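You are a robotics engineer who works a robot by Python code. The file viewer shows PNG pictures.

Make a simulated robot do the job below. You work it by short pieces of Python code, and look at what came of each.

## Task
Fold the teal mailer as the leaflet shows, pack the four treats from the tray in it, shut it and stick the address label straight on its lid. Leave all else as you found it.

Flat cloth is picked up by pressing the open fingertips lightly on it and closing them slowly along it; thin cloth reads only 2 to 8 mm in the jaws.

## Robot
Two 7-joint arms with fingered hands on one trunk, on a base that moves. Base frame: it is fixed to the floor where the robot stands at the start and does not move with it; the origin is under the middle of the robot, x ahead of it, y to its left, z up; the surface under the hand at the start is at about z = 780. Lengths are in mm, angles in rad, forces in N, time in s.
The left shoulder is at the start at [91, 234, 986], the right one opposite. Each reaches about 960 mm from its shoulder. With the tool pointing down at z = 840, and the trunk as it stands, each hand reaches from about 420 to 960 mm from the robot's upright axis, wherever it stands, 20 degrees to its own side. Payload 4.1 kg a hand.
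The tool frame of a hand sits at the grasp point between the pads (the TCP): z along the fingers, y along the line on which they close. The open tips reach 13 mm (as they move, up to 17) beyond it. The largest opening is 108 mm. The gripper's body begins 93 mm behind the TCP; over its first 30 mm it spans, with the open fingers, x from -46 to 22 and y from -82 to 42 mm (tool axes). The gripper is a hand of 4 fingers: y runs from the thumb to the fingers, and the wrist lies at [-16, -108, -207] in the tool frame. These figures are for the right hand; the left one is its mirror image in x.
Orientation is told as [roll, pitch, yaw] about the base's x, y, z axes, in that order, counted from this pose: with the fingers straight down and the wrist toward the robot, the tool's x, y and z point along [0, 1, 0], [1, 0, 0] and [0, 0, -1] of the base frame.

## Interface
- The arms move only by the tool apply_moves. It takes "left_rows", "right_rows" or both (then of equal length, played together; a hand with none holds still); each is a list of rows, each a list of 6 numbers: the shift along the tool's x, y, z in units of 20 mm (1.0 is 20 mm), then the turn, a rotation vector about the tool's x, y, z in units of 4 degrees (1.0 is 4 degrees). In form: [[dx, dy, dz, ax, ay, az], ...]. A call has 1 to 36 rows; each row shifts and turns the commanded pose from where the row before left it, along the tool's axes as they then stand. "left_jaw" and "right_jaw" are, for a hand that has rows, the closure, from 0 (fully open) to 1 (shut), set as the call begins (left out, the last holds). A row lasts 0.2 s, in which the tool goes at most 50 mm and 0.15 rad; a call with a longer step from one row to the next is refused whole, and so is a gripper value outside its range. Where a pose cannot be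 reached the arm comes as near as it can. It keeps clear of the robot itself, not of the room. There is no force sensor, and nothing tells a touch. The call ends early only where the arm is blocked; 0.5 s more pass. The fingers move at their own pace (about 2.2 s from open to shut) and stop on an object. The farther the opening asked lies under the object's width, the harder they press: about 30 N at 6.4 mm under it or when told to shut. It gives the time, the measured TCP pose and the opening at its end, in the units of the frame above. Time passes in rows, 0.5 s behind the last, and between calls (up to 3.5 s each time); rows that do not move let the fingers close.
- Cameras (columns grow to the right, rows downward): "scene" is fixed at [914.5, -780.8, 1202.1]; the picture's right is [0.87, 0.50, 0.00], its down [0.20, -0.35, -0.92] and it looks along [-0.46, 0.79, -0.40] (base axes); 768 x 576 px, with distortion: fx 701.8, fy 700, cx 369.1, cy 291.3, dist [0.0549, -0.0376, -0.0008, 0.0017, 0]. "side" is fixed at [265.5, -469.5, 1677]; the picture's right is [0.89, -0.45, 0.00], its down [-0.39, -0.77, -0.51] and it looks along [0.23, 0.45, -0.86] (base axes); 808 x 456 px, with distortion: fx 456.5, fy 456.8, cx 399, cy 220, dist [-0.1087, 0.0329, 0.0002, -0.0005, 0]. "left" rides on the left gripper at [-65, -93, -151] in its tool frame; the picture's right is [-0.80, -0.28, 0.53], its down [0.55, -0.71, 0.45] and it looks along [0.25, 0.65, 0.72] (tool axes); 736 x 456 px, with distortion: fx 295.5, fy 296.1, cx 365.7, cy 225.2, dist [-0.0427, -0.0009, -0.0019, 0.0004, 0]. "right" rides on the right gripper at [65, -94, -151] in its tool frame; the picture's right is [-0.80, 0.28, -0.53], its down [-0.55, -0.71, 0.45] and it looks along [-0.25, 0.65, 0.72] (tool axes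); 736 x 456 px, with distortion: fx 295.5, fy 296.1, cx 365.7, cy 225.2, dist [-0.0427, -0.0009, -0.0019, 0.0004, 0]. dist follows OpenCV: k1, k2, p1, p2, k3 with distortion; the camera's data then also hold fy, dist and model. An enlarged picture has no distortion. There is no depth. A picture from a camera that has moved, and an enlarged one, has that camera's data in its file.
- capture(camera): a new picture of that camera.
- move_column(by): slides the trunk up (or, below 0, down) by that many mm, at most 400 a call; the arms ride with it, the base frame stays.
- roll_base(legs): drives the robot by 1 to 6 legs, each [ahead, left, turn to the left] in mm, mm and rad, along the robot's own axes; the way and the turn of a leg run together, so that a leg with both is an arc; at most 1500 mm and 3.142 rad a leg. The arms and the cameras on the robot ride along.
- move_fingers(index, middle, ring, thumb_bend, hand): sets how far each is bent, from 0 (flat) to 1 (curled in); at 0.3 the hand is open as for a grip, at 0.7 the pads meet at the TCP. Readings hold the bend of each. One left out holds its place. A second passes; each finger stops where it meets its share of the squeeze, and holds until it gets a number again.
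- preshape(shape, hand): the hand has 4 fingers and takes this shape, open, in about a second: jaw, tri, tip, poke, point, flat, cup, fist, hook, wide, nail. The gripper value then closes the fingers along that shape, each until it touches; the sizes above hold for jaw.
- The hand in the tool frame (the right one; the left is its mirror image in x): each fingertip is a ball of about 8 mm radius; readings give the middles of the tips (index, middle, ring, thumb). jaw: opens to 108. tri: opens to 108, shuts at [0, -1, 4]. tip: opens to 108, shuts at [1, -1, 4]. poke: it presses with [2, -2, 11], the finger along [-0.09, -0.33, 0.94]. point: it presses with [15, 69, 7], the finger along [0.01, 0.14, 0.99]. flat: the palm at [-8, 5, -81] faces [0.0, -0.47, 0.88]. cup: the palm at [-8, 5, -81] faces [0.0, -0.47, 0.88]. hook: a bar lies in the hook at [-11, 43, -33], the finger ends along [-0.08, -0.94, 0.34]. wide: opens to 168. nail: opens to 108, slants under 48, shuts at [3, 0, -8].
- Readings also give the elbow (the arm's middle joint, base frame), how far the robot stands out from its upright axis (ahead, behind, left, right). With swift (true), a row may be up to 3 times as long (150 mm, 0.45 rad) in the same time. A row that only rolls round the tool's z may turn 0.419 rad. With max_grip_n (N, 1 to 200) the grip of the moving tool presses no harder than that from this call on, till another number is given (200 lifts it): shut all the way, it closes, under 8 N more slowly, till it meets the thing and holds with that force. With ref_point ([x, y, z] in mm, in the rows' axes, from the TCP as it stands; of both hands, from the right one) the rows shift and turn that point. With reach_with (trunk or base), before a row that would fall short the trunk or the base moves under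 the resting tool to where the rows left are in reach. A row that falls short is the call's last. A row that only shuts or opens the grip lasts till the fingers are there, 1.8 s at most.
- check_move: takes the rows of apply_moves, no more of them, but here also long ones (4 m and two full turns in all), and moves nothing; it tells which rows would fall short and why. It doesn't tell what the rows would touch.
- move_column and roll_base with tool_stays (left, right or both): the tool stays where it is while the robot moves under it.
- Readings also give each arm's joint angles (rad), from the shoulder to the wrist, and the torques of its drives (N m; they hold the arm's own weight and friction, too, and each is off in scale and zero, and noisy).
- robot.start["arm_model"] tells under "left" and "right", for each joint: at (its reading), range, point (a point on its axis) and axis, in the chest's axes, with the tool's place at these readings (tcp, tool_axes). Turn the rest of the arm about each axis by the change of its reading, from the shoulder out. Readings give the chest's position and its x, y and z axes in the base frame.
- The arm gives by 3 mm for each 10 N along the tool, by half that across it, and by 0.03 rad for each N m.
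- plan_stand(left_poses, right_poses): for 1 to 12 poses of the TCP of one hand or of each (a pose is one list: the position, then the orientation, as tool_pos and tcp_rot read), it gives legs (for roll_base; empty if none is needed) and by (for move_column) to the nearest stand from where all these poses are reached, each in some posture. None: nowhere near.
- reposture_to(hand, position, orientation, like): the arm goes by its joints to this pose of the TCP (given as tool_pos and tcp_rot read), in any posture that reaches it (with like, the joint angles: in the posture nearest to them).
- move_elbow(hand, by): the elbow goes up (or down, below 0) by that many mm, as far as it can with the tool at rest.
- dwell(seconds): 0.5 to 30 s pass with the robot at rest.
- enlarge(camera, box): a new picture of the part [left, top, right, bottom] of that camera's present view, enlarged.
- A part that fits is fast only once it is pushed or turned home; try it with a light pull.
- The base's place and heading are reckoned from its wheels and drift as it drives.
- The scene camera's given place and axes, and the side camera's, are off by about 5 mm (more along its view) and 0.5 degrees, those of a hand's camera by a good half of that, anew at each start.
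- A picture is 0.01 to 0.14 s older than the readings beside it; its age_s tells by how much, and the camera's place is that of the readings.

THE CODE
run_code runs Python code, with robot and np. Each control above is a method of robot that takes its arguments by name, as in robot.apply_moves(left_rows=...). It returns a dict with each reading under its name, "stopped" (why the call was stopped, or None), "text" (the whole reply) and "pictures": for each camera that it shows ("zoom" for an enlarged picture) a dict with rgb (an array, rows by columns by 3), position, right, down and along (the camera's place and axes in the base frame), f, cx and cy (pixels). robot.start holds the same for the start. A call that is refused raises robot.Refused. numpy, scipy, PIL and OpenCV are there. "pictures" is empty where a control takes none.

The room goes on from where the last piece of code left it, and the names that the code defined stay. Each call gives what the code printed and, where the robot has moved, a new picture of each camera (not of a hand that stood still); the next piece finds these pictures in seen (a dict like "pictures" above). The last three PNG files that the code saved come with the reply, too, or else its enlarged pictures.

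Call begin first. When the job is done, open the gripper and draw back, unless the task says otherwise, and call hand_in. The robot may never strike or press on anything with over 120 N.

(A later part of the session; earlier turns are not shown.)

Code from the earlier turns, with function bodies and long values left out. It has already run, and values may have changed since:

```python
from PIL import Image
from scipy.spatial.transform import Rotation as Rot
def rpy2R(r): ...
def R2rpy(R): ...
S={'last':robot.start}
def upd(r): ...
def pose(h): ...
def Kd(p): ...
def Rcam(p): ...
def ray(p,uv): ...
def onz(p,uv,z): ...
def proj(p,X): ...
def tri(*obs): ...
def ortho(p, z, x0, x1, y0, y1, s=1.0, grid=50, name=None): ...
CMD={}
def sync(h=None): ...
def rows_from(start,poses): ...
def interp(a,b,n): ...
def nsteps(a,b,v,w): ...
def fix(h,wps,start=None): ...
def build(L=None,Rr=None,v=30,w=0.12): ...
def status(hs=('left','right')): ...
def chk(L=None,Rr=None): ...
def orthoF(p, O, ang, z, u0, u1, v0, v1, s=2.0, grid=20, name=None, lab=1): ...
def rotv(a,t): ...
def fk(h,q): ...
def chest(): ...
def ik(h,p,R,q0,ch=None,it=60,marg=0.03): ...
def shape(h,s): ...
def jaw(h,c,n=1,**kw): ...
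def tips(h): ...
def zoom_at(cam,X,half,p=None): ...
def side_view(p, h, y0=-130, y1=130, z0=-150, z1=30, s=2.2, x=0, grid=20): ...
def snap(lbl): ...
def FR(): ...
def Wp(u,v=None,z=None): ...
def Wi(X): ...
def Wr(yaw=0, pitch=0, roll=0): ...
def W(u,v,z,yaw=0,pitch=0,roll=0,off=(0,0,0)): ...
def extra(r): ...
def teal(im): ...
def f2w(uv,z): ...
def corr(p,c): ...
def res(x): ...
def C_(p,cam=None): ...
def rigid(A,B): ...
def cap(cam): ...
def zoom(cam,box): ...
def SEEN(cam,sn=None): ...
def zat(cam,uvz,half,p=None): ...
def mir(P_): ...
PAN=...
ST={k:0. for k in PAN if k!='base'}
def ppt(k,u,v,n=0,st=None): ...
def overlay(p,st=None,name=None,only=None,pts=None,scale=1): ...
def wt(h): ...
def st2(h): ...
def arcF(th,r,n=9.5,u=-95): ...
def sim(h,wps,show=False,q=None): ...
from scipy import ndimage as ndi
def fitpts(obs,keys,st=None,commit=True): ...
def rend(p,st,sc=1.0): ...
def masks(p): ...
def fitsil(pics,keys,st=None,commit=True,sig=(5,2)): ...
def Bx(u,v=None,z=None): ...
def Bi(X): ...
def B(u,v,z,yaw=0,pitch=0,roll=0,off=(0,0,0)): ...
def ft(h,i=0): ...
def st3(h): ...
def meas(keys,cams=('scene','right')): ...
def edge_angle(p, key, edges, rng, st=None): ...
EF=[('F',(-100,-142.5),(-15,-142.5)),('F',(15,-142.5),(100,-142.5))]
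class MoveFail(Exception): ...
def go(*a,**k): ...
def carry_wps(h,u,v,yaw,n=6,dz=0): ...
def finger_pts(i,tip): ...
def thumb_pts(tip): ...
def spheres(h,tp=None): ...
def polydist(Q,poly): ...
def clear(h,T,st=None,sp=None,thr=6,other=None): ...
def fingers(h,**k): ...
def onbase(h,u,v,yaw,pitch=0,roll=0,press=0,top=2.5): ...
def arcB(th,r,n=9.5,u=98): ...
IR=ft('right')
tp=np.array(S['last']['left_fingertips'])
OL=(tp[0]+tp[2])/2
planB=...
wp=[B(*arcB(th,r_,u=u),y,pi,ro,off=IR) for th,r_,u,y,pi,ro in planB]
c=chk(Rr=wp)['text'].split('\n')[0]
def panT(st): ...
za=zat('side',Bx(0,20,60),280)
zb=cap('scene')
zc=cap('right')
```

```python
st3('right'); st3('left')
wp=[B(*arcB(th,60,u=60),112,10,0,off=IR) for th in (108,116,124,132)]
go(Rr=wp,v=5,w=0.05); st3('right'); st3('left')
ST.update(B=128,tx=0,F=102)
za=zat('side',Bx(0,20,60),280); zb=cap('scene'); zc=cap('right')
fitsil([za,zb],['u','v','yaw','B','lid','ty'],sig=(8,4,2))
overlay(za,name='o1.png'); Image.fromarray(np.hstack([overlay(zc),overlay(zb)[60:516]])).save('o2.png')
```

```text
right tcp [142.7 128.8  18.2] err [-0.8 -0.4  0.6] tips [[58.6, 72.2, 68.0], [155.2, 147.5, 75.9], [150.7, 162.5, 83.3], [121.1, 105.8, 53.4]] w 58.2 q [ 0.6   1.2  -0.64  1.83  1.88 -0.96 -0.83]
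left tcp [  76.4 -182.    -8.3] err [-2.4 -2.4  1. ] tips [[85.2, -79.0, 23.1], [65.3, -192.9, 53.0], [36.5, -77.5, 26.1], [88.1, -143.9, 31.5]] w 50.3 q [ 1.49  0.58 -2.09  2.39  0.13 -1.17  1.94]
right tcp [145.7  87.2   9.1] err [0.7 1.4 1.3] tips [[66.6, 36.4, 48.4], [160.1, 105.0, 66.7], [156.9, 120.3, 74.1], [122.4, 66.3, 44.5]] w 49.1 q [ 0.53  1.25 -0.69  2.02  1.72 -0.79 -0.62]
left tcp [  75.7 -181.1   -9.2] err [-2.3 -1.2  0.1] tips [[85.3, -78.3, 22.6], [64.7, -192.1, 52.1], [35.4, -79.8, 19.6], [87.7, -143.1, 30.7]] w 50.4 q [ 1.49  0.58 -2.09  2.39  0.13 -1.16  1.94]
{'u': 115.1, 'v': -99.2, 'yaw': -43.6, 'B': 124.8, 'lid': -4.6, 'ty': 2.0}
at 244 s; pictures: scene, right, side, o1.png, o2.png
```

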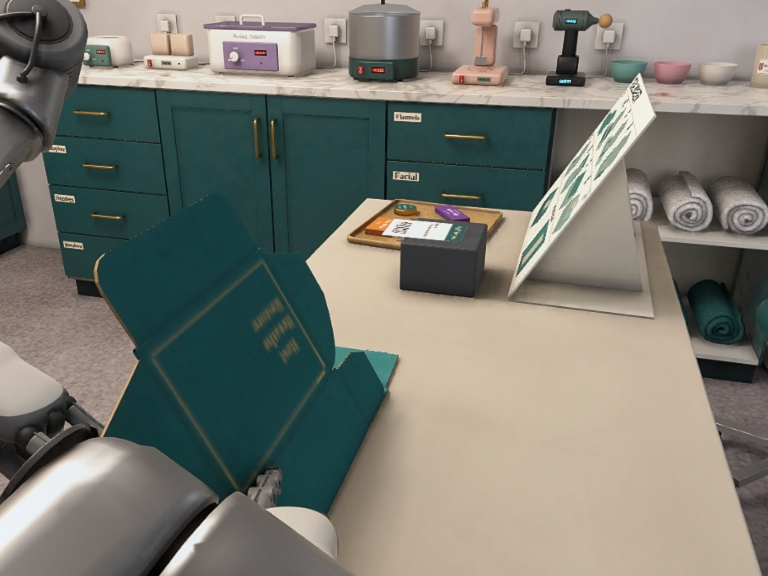

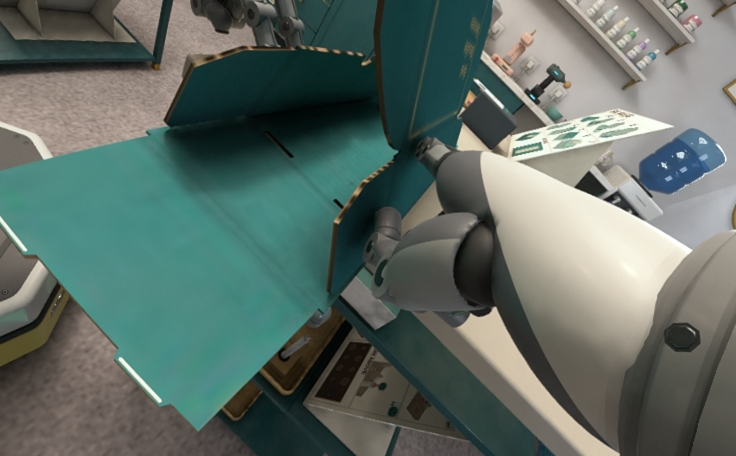

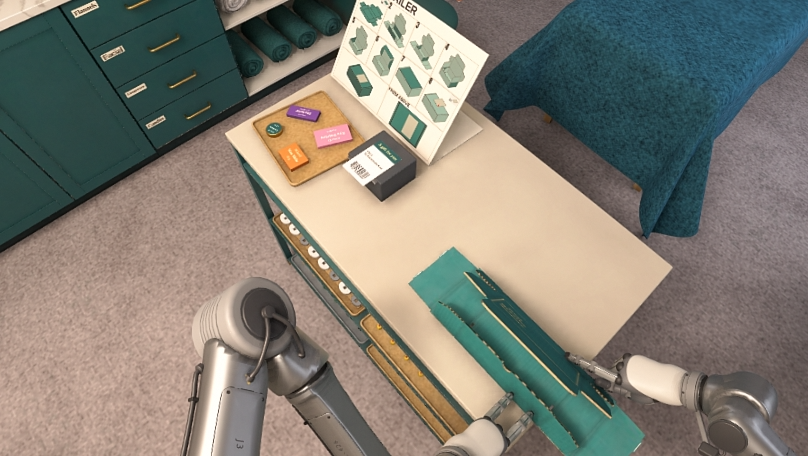

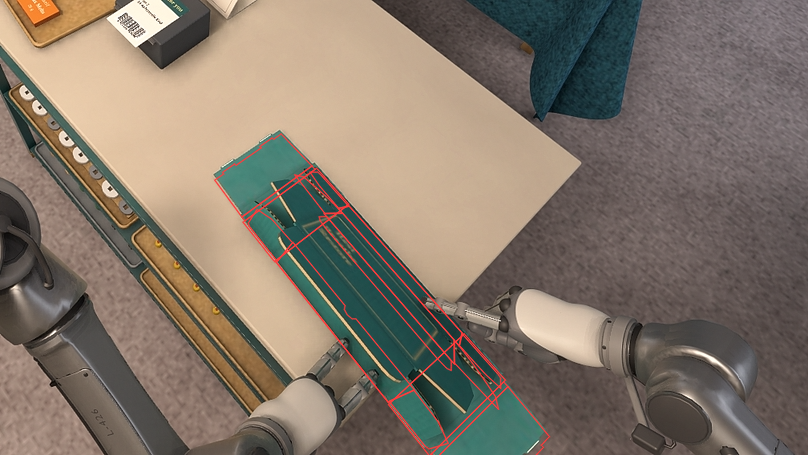

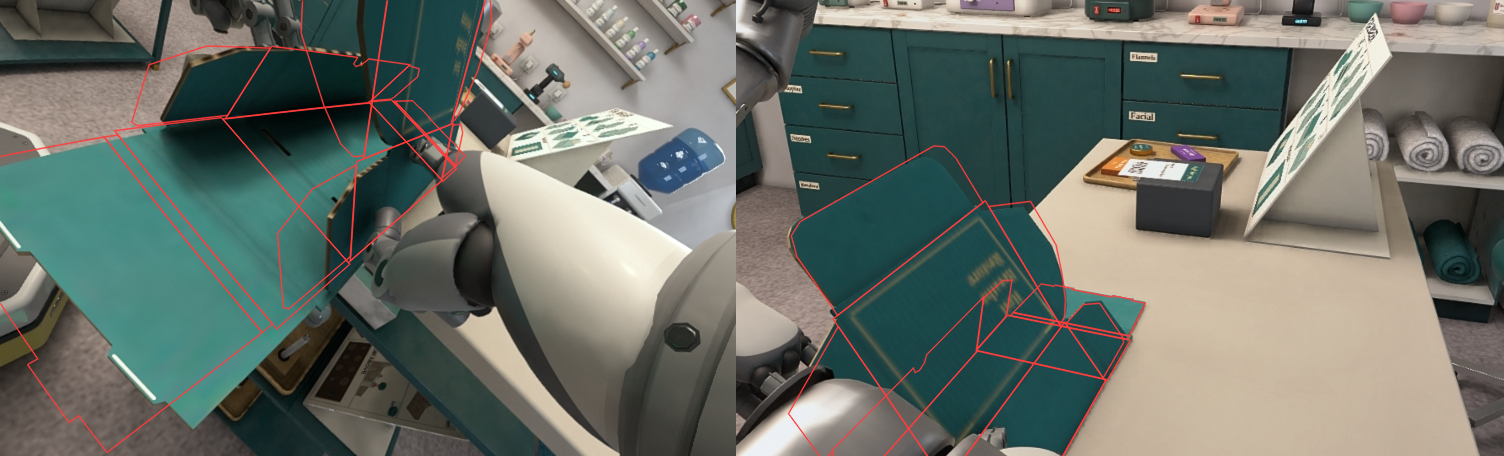

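```python
ST.update(u=108,v=-90,yaw=-43,B=130,lid=0,ty=0,tx=0)
fitpts([(za,'L3',(-260,66,1.5),(279,131)),(za,'L3',(-260,-66,1.5),(214,178)),(za,'DL',(-164,254),(273,182)),(za,'DR',(164,254),(466,411)),
 (zc,'R3',(260,66,1.5),(197,429)),(zc,'base',(106.5,-52,1.5),(264,131)),(zc,'base',(106.5,-23,1.5),(292,156)),(zc,'BR',(177,124),(336,222)),(zc,'FR',(177,-124),(189,70)),(zc,'R1',(184,-72.5,1.5),(146,131))],['u','v','yaw','B','lid','ty','F'])
overlay(za,name='o1.png'); Image.fromarray(np.hstack([overlay(zc),overlay(zb)[60:516]])).save('o2.png')
```

```text
{'u': 103.7, 'v': -87.5, 'yaw': -41.1, 'B': 115.4, 'lid': 27.9, 'ty': 0.4, 'F': 102.4} res [-11.7  -0.9 -10.8   0.3  -8.8   2.8   1.6  -6.8 -13.6   0.1   1.6   2.7
  -1.6   4.2  -1.2   9.1   2.9  -1.3   2.4  -1.9]
at 244 s; pictures: o1.png, o2.png
```

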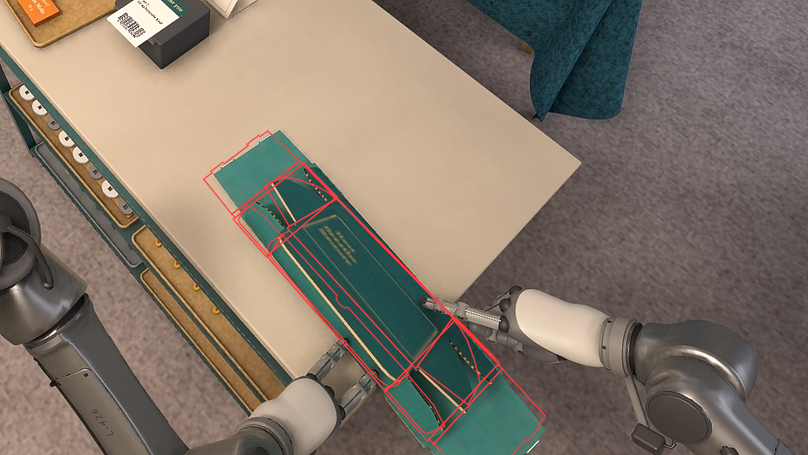

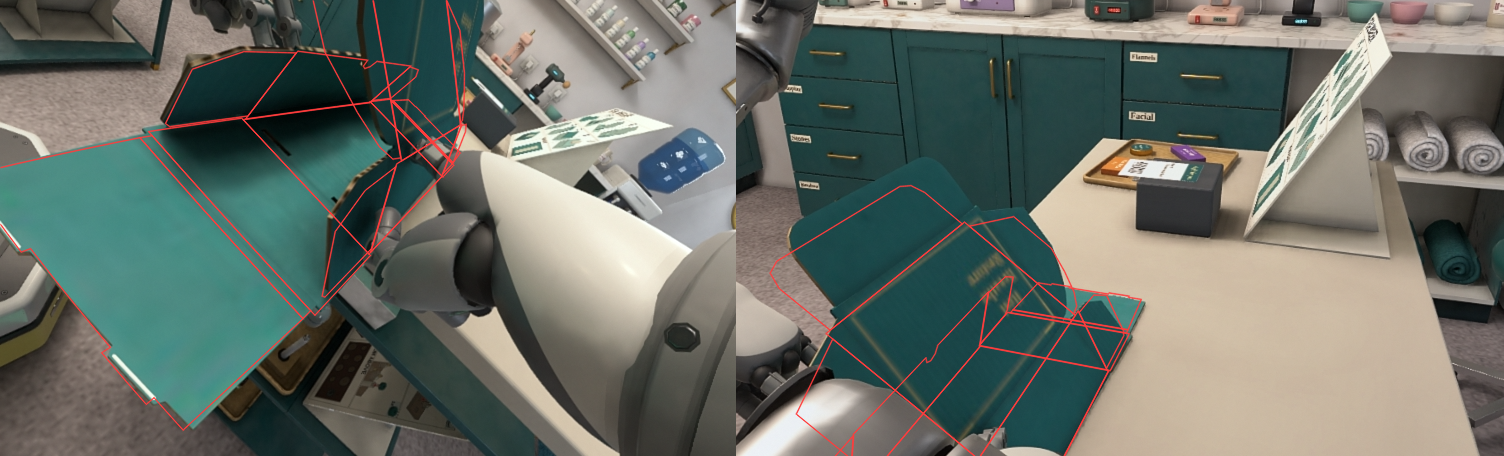

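```python
ST.update(u=108,v=-90,yaw=-43,B=130,lid=0,ty=0,tx=0)
oa=[(za,'L3',(-260,66,1.5),(279,131)),(za,'L3',(-260,-66,1.5),(214,178)),(za,'DL',(-164,254),(273,182)),(za,'DR',(164,254),(466,411))]
ob=[(zb,'lid',(-102,282),(251,245)),(zb,'lid',(102,282),(136,350)),(zb,'DL',(-164,254),(302,253)),(zb,'L3',(-260,66,1.5),(398,355))]
oc=[(zc,'R3',(260,66,1.5),(197,429)),(zc,'base',(106.5,-52,1.5),(264,131)),(zc,'base',(106.5,-23,1.5),(292,156)),(zc,'BR',(177,124),(336,222)),(zc,'FR',(177,-124),(189,70)),(zc,'R1',(184,-72.5,1.5),(146,131))]
fitpts(oc,['u','v','yaw','B','F','ty'],commit=False)
fitpts(oa+ob,['u','v','yaw','B','lid'])
overlay(za,name='o1.png'); Image.fromarray(np.hstack([overlay(zc),overlay(zb)[60:516]])).save('o2.png')
print(zc['position'],pose('right')[0]+pose('right')[1]@[65,-94,-151])
```

```text
{'u': 99.5, 'v': -91.6, 'yaw': -39.0, 'B': 117.9, 'F': 102.9, 'ty': 0.1} res [ 0.5 -0.5 -1.1  0.7 -3.3  2.  -0.9  5.   2.2 -1.2 -0.1 -1.5]
{'u': 85.5, 'v': -103.7, 'yaw': -45.6, 'B': 134.3, 'lid': -22.9} res [-12.5   2.3 -15.8  -1.3   0.8 -14.9   1.3  -8.6   1.6   6.2 -36.3  -1.1
  -7.9   3.4   2.9   4.7]
[ 695.71391354 -637.88217772  923.69746164] [ 700.30617906 -641.7926778   921.11923053]
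at 244 s; pictures: o1.png, o2.png
```

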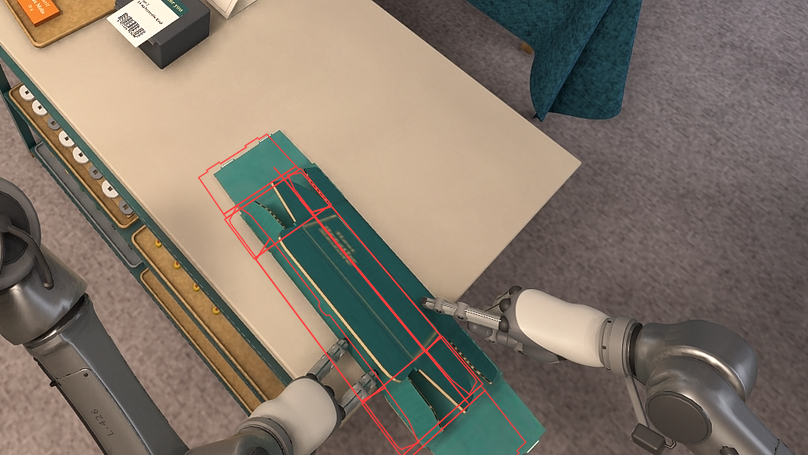

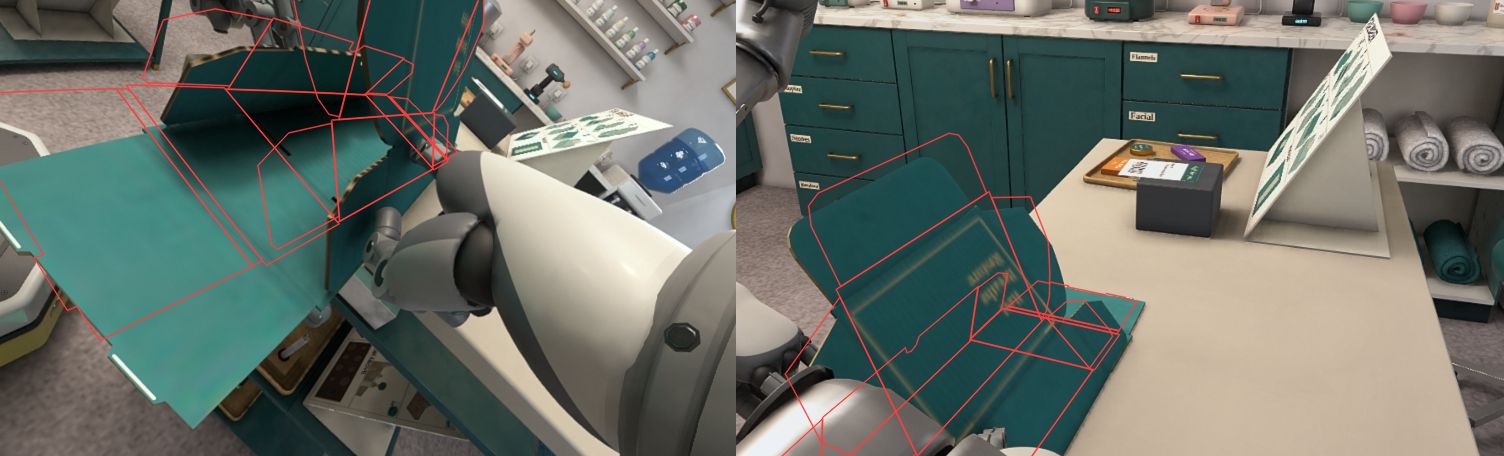

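```python
upd(robot.dwell(seconds=0.5)); st3('right'); st3('left')
ST.update(u=104,v=-88,yaw=-40,B=118,lid=0,ty=0,tx=0,F=100)
za=zat('side',Bx(0,20,60),280); zb=cap('scene'); zc=cap('right')
overlay(za,name='o1.png'); Image.fromarray(np.hstack([overlay(zc),overlay(zb)[60:516]])).save('o2.png')
```

```text
right tcp [149.  119.9   8.2] err [ 0.3 -0.3  0.4] tips [[59.5, 75.5, 62.5], [162.5, 138.4, 65.8], [158.5, 153.5, 73.2], [126.8, 97.8, 43.6]] w 59.3 q [ 0.53  1.25 -0.7   2.02  1.73 -0.79 -0.63]
left tcp [  88.7 -149.    -9.4] err [-2.2 -0.6 -0.1] tips [[93.7, -45.8, 22.2], [78.2, -160.4, 51.9], [40.8, -44.8, 28.1], [99.0, -110.5, 30.5]] w 50.6 q [ 1.5   0.58 -2.09  2.39  0.13 -1.17  1.94]
at 246 s; pictures: scene, right, side, o1.png, o2.png
```

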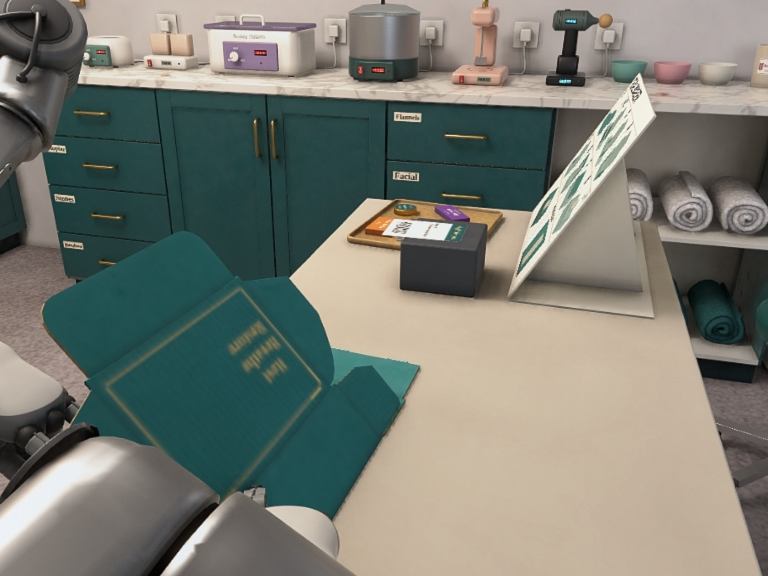

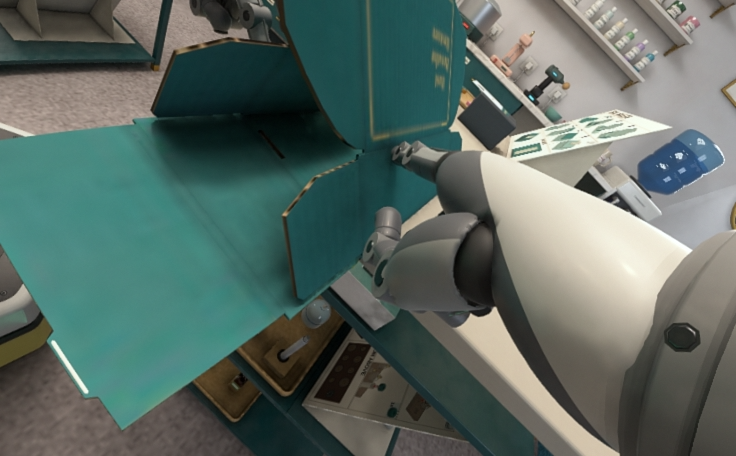

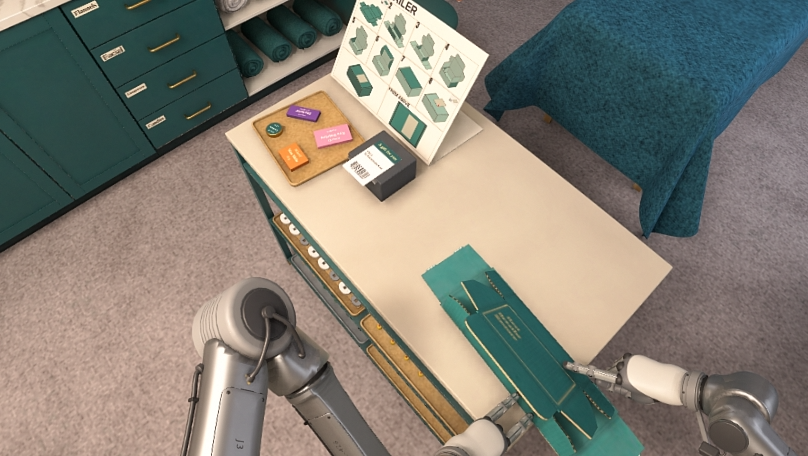

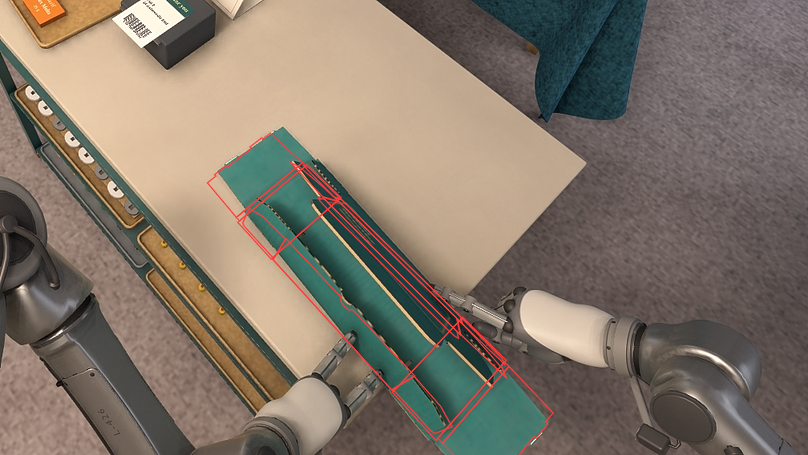

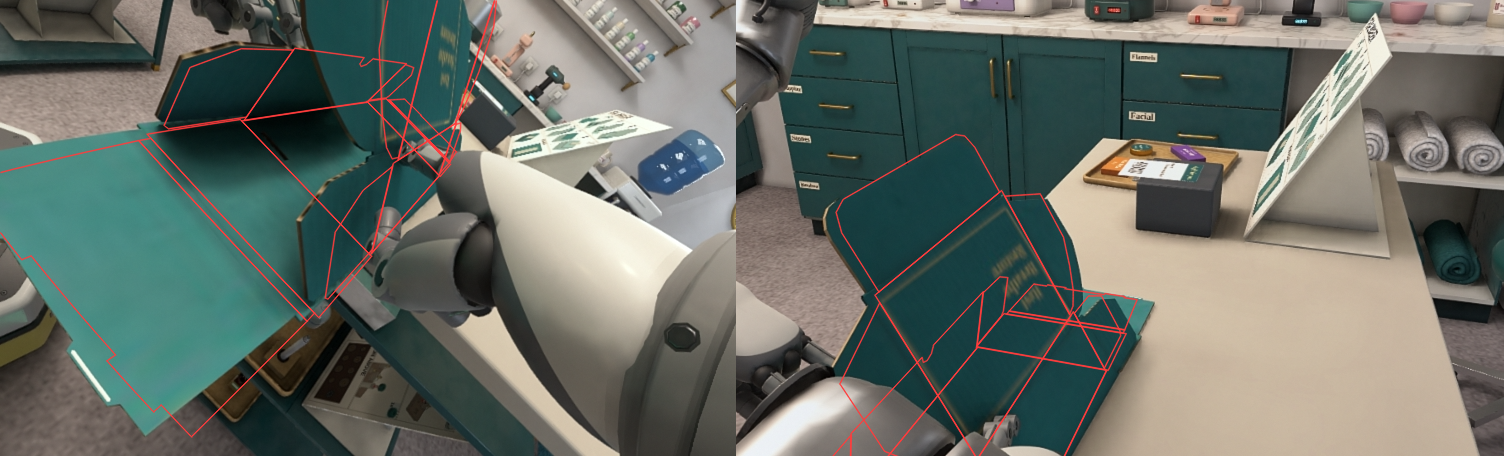

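```python
ST.update(u=110,v=-88,yaw=-43)
go(Rr=[B(*arcB(th,60,u=62),112,12,0,off=IR) for th in (115,100,85)]+[B(75,125,58,112,14,0,off=IR)],v=10,w=0.05)
upd(robot.dwell(seconds=3))
ST.update(u=112,v=-92,yaw=-48,B=92,lid=0,ty=0,tx=0,F=90)
za=zat('side',Bx(0,20,60),280); zb=cap('scene'); zc=cap('right')
fitsil([za,zb],['u','v','yaw','B'],sig=(10,5,2))
overlay(za,name='o1.png'); Image.fromarray(np.hstack([overlay(zc),overlay(zb)[60:516]])).save('o2.png')
```

```text
{'u': 112.1, 'v': -86.1, 'yaw': -42.8, 'B': 95.7}
at 252 s; pictures: scene, right, side, o1.png, o2.png
```

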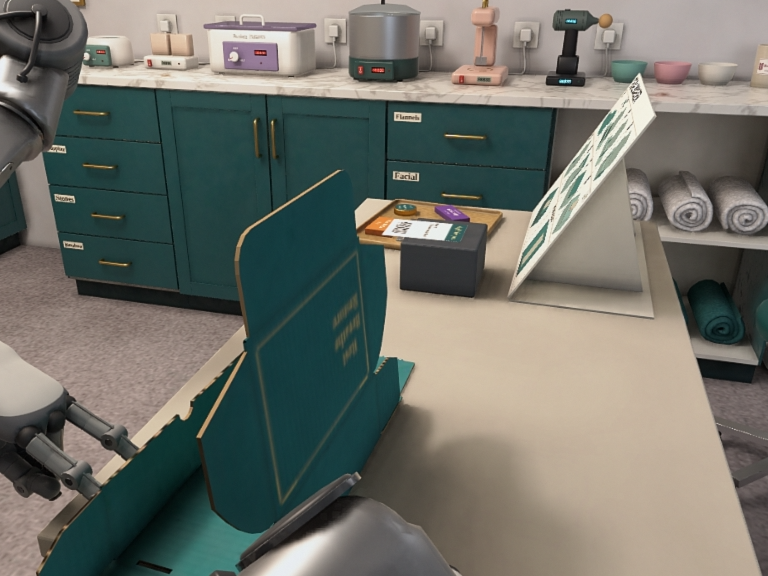

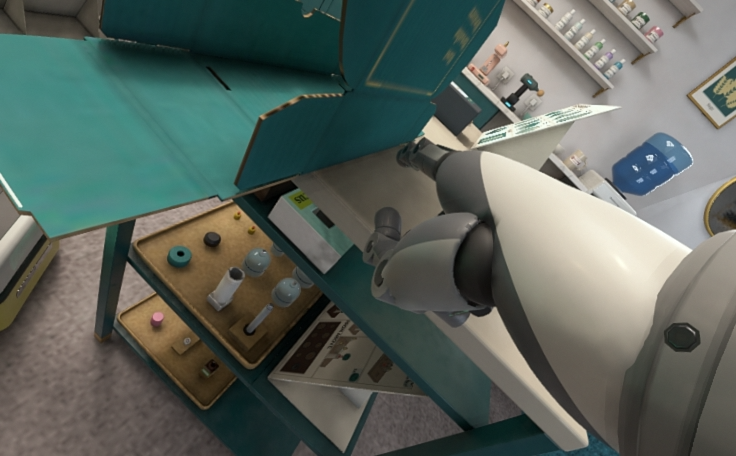

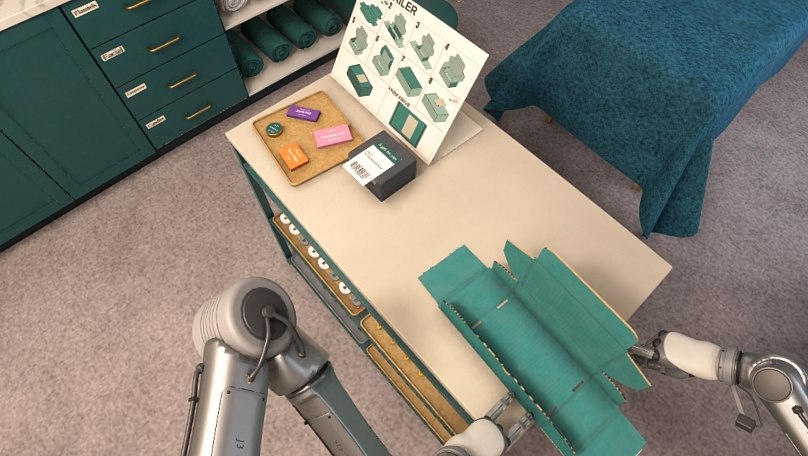

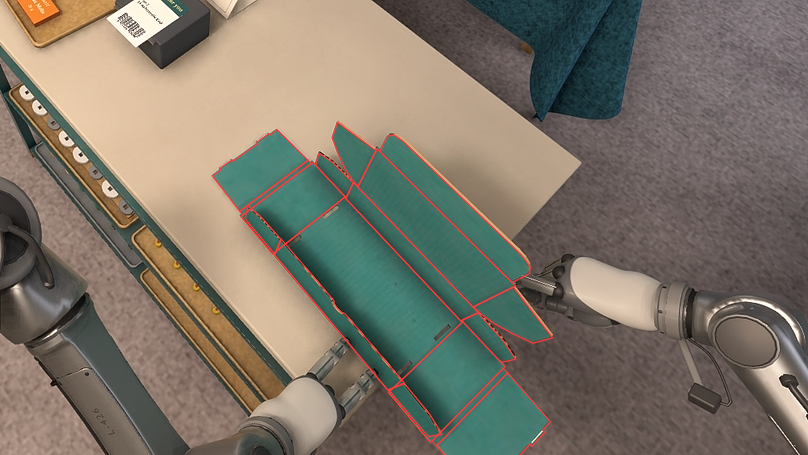

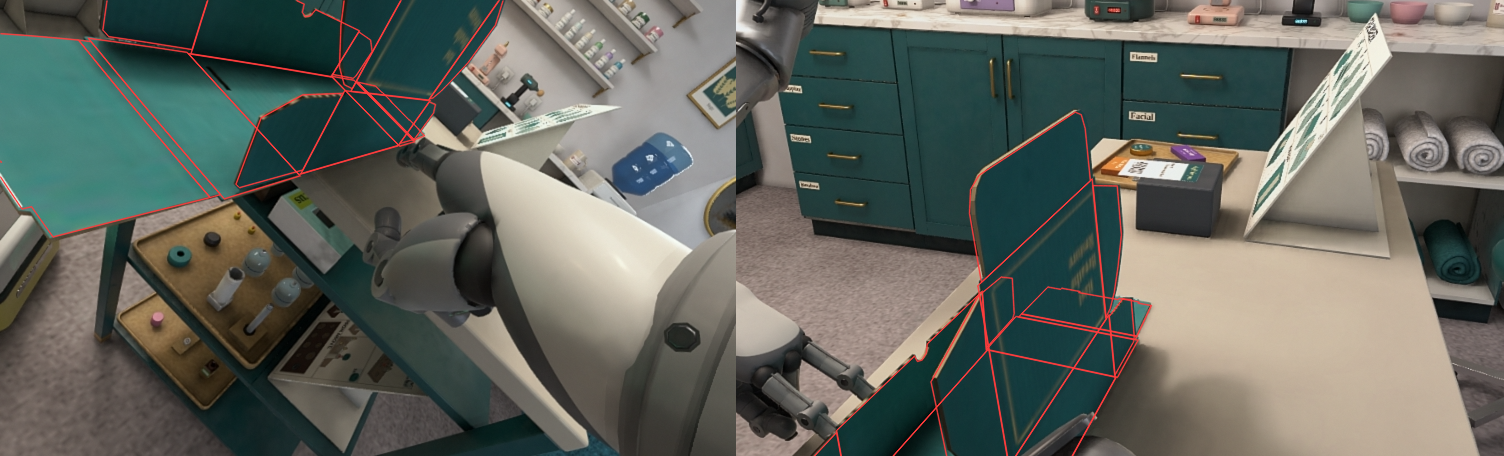

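```python
def safe(L=None,Rr=None,**k):
    c=chk(L=L,Rr=Rr)['text'].split('\n')[0]
    if not c.startswith('every'): raise MoveFail(c)
    return go(L=L,Rr=Rr,**k)
safe(Rr=[B(260,150,110,100,14,0,off=IR),W(400,-60,220,40,10,off=IR)])
safe(L=[B(52,-100,60,-3,3,off=OL),B(20,-100,160,-10,0,off=OL)])
shape('left','jaw'); jaw('left',0.45)
safe(L=[B(-30,-71,130,0)])
safe(L=[B(-30,-69,47,0)],v=20)
jaw('left',1.0,max_grip_n=12); jaw('left',1.0); st3('left'); print(S['last']['left_fingertips'])
za=zat('side',Bx(0,20,60),280); zb=cap('scene')
fitsil([za,zb],['u','v','yaw','B'],sig=(10,5,2))
overlay(za,name='o1.png');
```

```text
left tcp [-30.7 -70.4  49.2] err [-1.5 -0.5  2.2] tips [[-21.8, -67.4, 45.9], [-40.1, -67.4, 45.3], [-58.9, -68.1, 47.7], [-30.2, -82.2, 46.4]] w 0.0 q [ 1.86  0.64 -2.21  2.05  0.37 -0.55  1.91]
[[-8.9, 3.0, 3.3], [9.4, 3.0, 3.9], [28.2, 2.2, 1.5], [-0.5, -11.8, 2.8]]
{'u': 111.4, 'v': -85.8, 'yaw': -41.9, 'B': 95.6}
at 267 s; pictures: scene, right, left, side, o1.png
```

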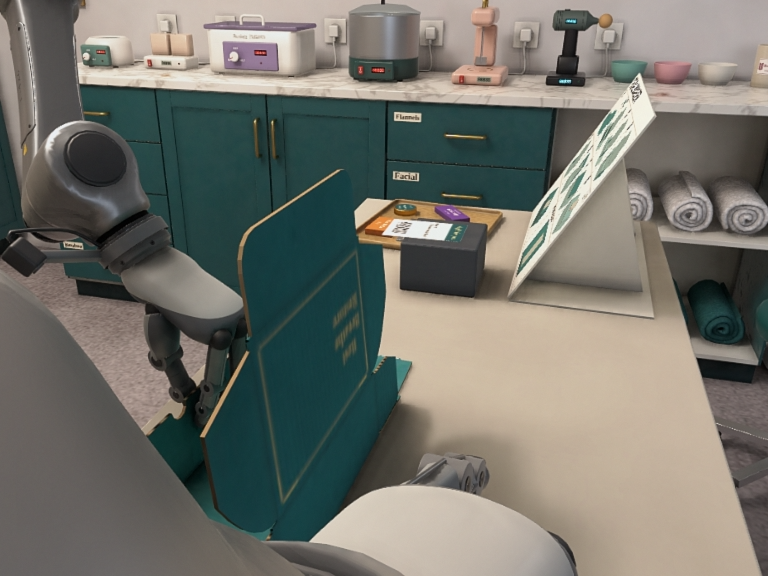

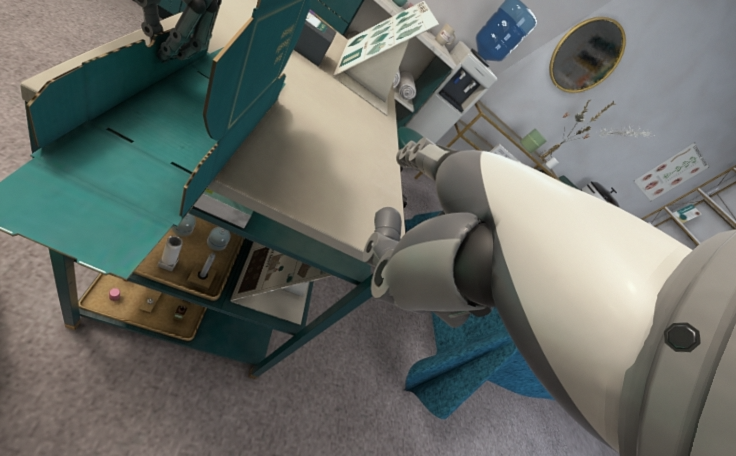

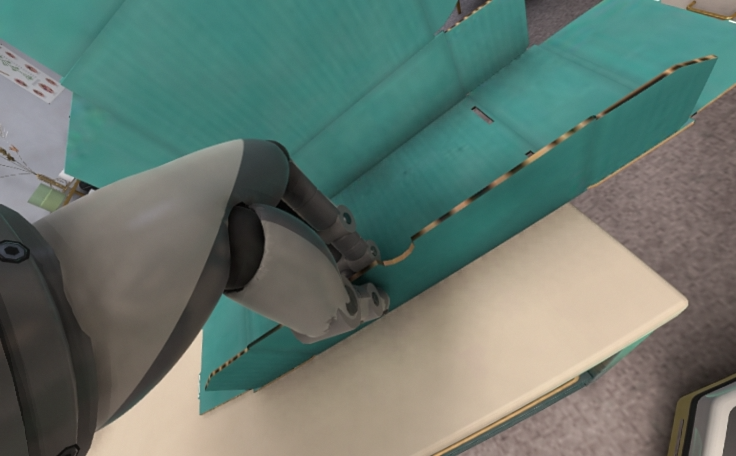

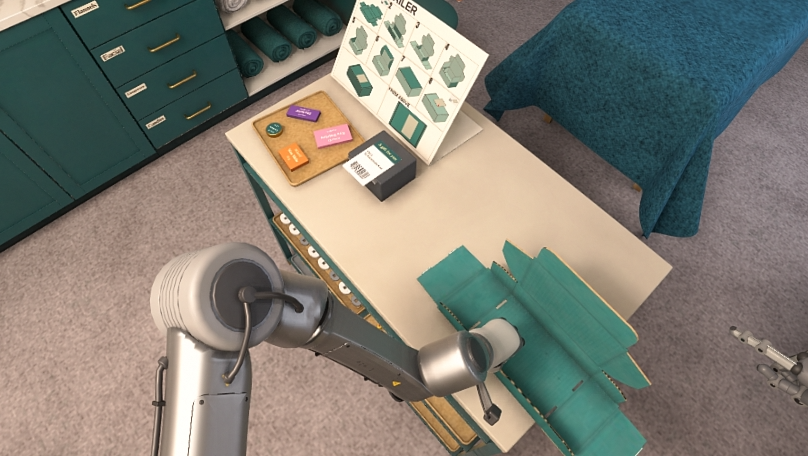

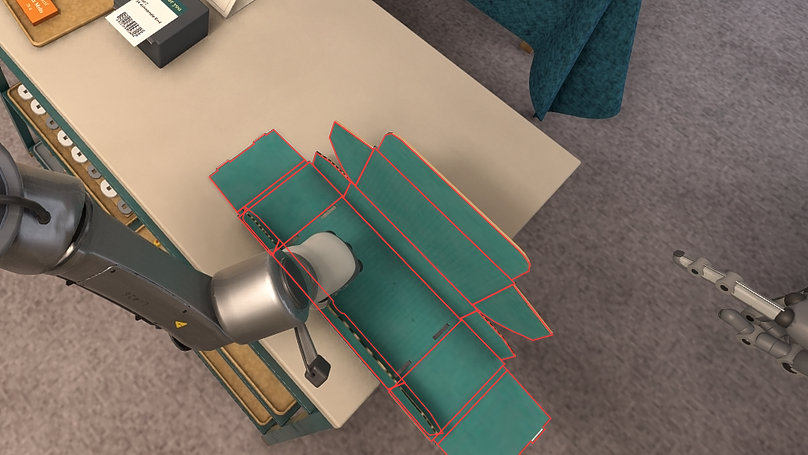

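```python
wp=carry_wps('left',35,-65,0)
print(sim('left',wp))
safe(L=wp,v=8,w=0.03); ST.update(u=35,v=-65,yaw=0); st3('left')
jaw('left',0.5,max_grip_n=200)
safe(L=[B(-30,-60,140,-10),B(-200,-20,200,-45)])
za=zat('side',Bx(0,20,60),260); zb=cap('scene')
fitsil([za,zb],['u','v','yaw','B'],sig=(10,5,2)); ST['F']=edge_angle(za,'F',EF,np.arange(75,105,.25)); print(ST['F'])
overlay(za,name='o1.png');
```

```text
(0.0, 0.3, [1.85, 0.57, -2.13, 2.21, 0.71, -1.13, 2.38], [[-274.0, -217.0, 474.0], [-200.0, -216.0, 392.0], [-13.0, -241.0, 254.0], [-13.0, -208.0, 210.0]])
left tcp [-31.3 -68.2  49.3] err [-1.   0.1  2.3] tips [[-23.8, -66.0, 45.1], [-40.6, -65.1, 45.3], [-58.5, -65.8, 50.7], [-30.1, -80.3, 46.0]] w 0.0 q [ 1.88  0.56 -2.16  2.22  0.71 -1.1   2.41]
{'u': 31.6, 'v': -62.6, 'yaw': 0.3, 'B': 92.1}
83.67093776857696
at 279 s; pictures: scene, left, side, o1.png
```

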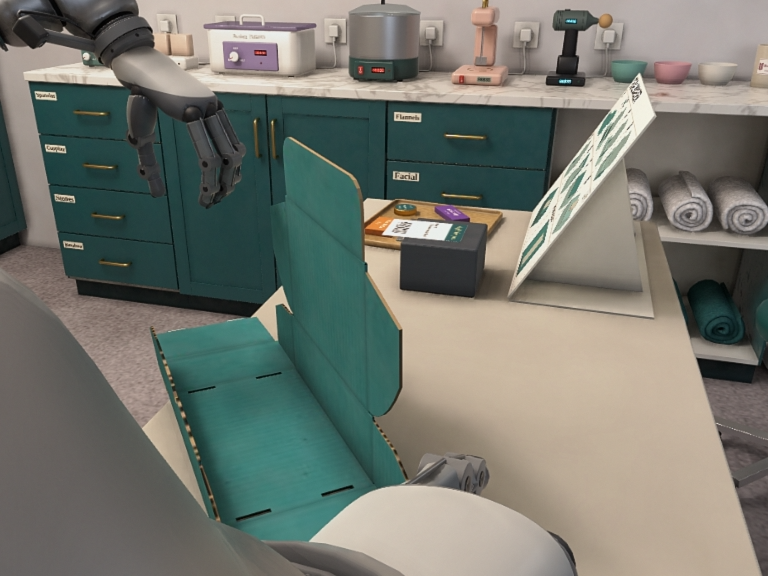

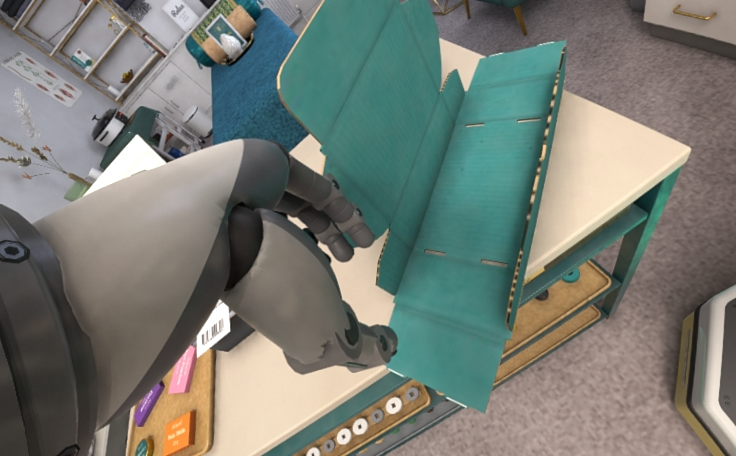

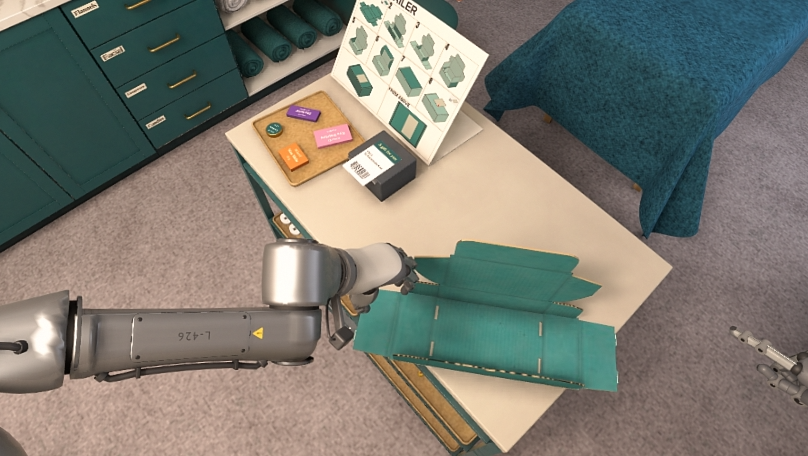

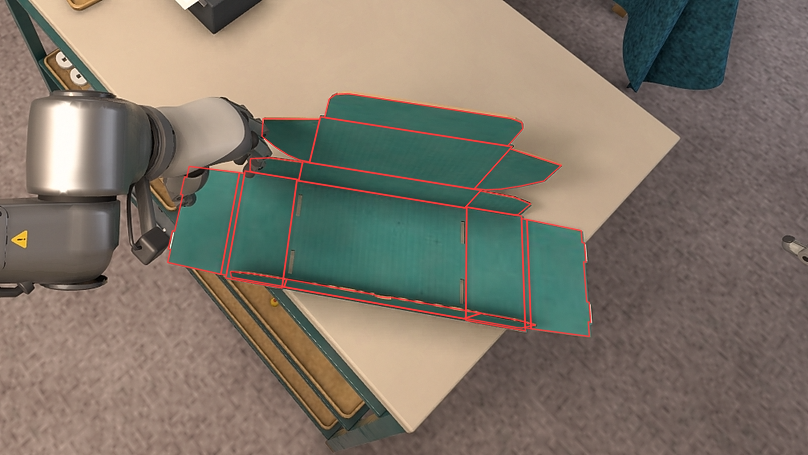

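```python
za=zat('side',Bx(0,0,40),130)
def edge_angle(p,key,edges,rng,st=None):
    # thin line of non-teal edge, compared with its surroundings on both sides
    st=dict(st or ST); f=p['rgb'].astype('f4'); t=np.clip((f[...,1]-f[...,0])/(f[...,1]+f[...,0]+20),-0.05,0.2); out=[]
    for a in rng:
        st[key]=a; T=panT(st); sc=[]
        for k,e0,e1 in edges:
            R,tt=T[k]; Q=np.linspace([*e0,0],[*e1,0],40); uv=proj(p,Wp(Q@R.T+tt)); sc.append(ndi.map_coordinates(t,[uv[:,1],uv[:,0]],order=1,cval=0.3))
        out.append(np.mean(np.concatenate(sc)))
    out=np.array(out); k=int(3/(rng[1]-rng[0])); sc=np.full(len(out),-1.); sc[k:-k]=out[:-2*k]+out[2*k:]-2*out[k:-k]
    return float(rng[np.argmax(sc)])
ST['F']=edge_angle(za,'F',EF,np.arange(75,105,.25)); print(ST['F'])
overlay(za,name='o1.png')
zb=zat('scene',Bx(0,0,120),190); overlay(zb,name='o2.png');
```

```text
83.75
at 279 s; pictures: o1.png, o2.png
```

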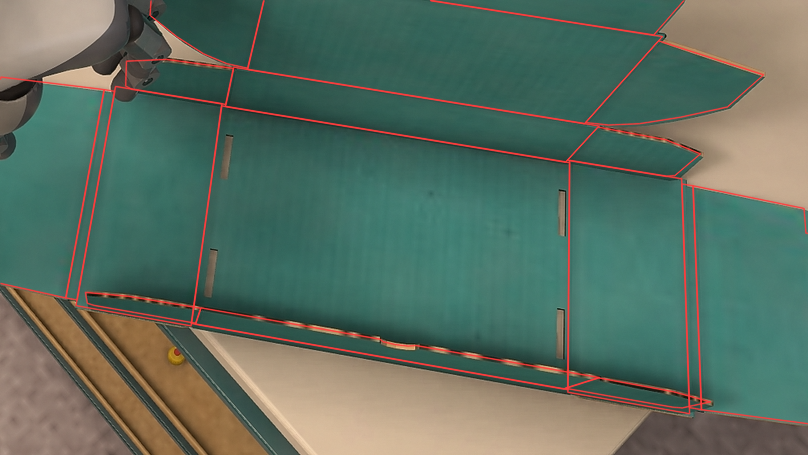

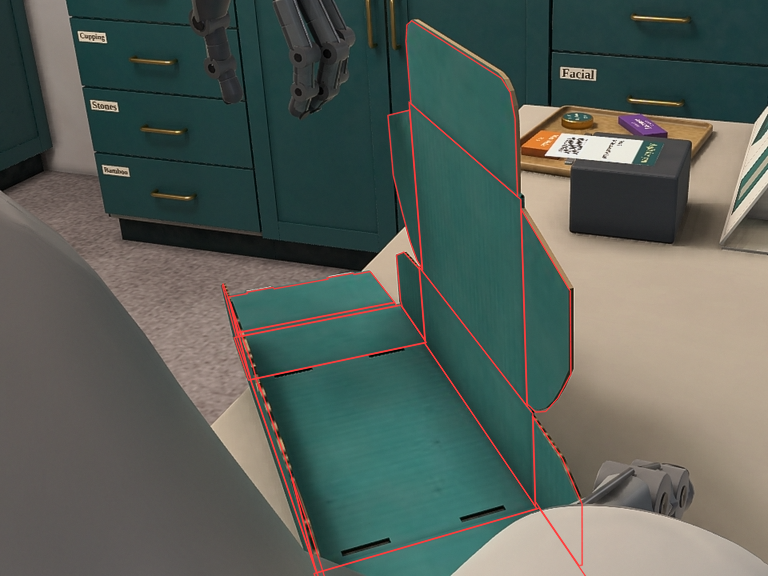

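```python
def earpt(sg,fb,phi,r=52,z=26,n=9.5):
    t=np.radians(phi); return (sg*(110.5+r*np.cos(t)+n*np.sin(t)), fb*(71-r*np.sin(t)+n*np.cos(t)), z)   # fb=+1 back, -1 front
def earplan(h,fb,phis,off):
    sg=1 if h=='right' else -1; out=[]
    for ph in phis:
        yaw=np.interp(ph,[0,90,130],[65,80,88]) if fb<0 else np.interp(ph,[0,60,130],[100,88,75])
        out.append(B(*earpt(sg,fb,ph),sg*yaw,-12,0,off=off))
    return out
jaw('left',0.0)
safe(L=[B(-100,-30,150,-80,1,5),B(-35,-14,110,-90,1,5),B(-35,-14,22,-90,1,5)])
print(clear('left',CMD['left'],thr=12))
go(L=[B(-35,-14,8.5,-90,1,5)],v=4); st3('left')
IR=ft('right'); print(IR); spL=(CMD['left'],spheres('left'))
phis=[-10,0,20,40,60,80,100,115,130]
for fb,key in ((-1,'FR'),(1,'BR')):
    wp=earplan('right',fb,phis,IR)
    for ph,T in zip(phis,wp): print(key,ph,clear('right',T,dict(ST,**({key:max(ph,0)} if fb<0 else {key:max(ph,0),'FR':90})),other=spL,thr=8))
    print(sim('right',wp),chk(Rr=wp)['text'].split('\n')[0])
```

```text
idxT/base:7 thT/base:8 midT/base:10 idxT/table:10 thT/table:11
left tcp [-37.  -13.7  11.9] err [-2.   0.3  3.4] tips [[23.5, -22.5, 8.7], [23.6, -2.6, 10.4], [25.0, 14.1, 15.6], [-99.2, -5.7, 8.6]] w 105.3 q [ 1.66  0.74 -1.95  1.86  1.77 -0.25 -0.34]
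[ 12.1 104.3 -26.7]
FR -10 idxT/FR:6 idxD/FR:7
FR 0 idxT/FR:-3 idxD/FR:-1 idxM/FR:-0
FR 20 idxT/FR:-2 idxD/FR:0 idxM/FR:3
FR 40 idxT/FR:-2 idxD/FR:2 idxM/FR:7
FR 60 idxT/FR:-1 idxD/FR:3
FR 80 idxT/FR:-0 idxD/FR:5
FR 100 idxT/FR:0 idxD/FR:6
FR 115 idxT/FR:1 idxD/FR:6
FR 130 idxT/FR:2 idxD/FR:6
(0.0, 0.27, [0.92, 0.97, -0.9, 1.84, 1.56, -1.29, -0.62], [[500.0, -335.0, 244.0], [432.0, -248.0, 245.0], [287.0, -64.0, 247.0], [264.0, -63.0, 197.0]]) every row is in reach
BR -10 
BR 0 idxT/BR:1 idxD/BR:2 idxM/BR:3
BR 20 idxT/BR:1 idxD/BR:4 idxM/BR:7
BR 40 idxT/BR:1 idxD/BR:5
BR 60 idxT/BR:0 idxD/BR:5
BR 80 idxT/BR:0 idxD/BR:5
BR 100 idxT/BR:-0 idxD/BR:5
BR 115 idxT/BR:-0 idxD/BR:5
BR 130 idxT/BR:-1 idxD/BR:4
(0.1, 0.49, [0.91, 0.94, -0.87, 1.79, 1.46, -1.27, -0.42], [[491.0, -330.0, 235.0], [426.0, -241.0, 236.0], [288.0, -53.0, 247.0], [265.0, -47.0, 197.0]]) every row is in reach
at 285 s; pictures: scene, left, side
```

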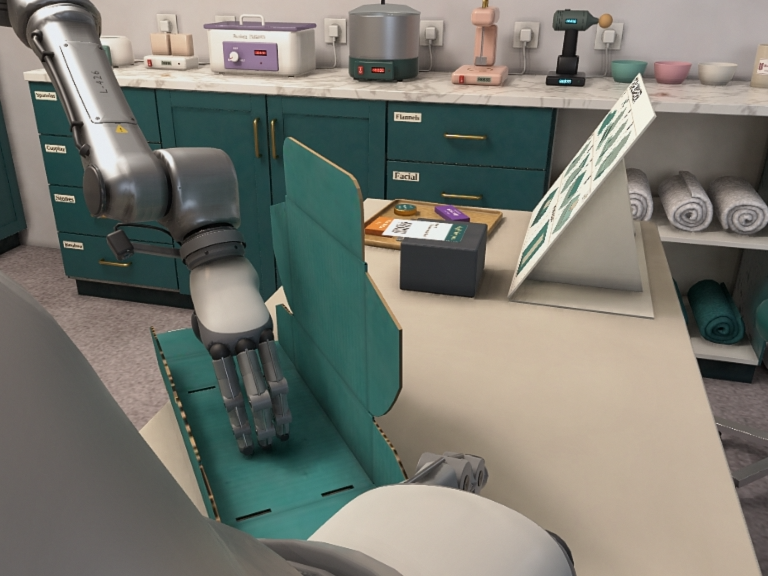

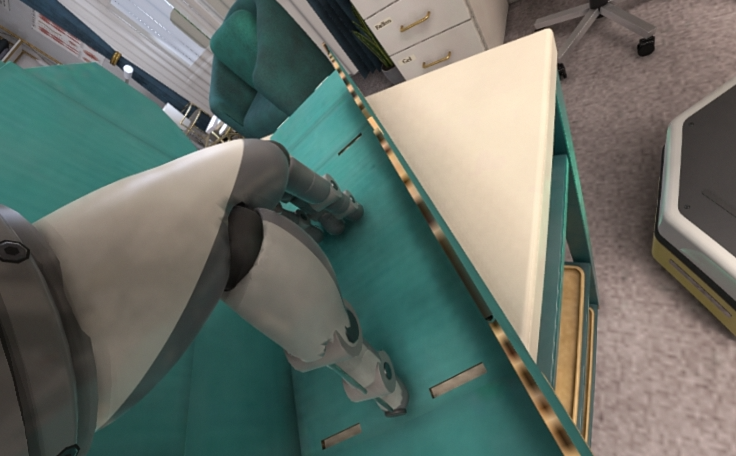

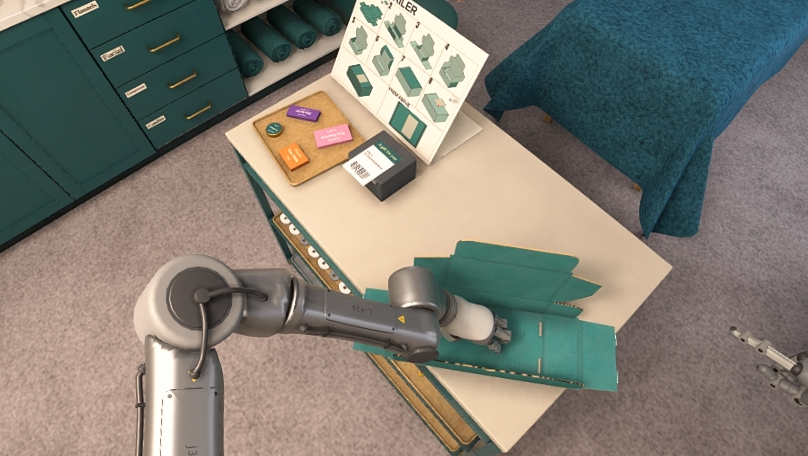

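```python
go(L=[B(-35,-14,6,-90,1,5)],v=4)
safe(Rr=[B(230,-120,110,65,-5,off=IR),B(165,-95,28,65,-12,off=IR)])
phis=[0,20,40,60,80,100,115,128,110,90,70]
safe(Rr=earplan('right',-1,phis,IR)+[B(200,-30,50,75,-12,off=IR)],v=9,w=0.06)
st3('left')
ST.update(FR=88,F=88)
EE={k:[(k,(s*115,f*140.7),(s*150,f*138.2))] for k,s,f in (('FR',1,-1),('FL',-1,-1),('BR',1,1),('BL',-1,1))}
za=zat('side',Bx(60,0,40),130); ST['F']=edge_angle(za,'F',EF[1:],np.arange(75,105,.25)); ST['FR']=edge_angle(za,'FR',EE['FR'],np.arange(50,130,.5)); print(ST['F'],ST['FR'])
overlay(za,name='o1.png');
```

```text
left tcp [-35.6 -15.3  12.2] err [-0.6 -1.3  6.2] tips [[26.9, -23.5, 9.3], [26.3, -4.7, 10.9], [26.4, 12.5, 16.1], [-95.9, -8.2, 8.5]] w 107.2 q [ 1.66  0.74 -1.95  1.86  1.77 -0.25 -0.34]
78.5 90.0
at 298 s; pictures: scene, right, side, o1.png
```

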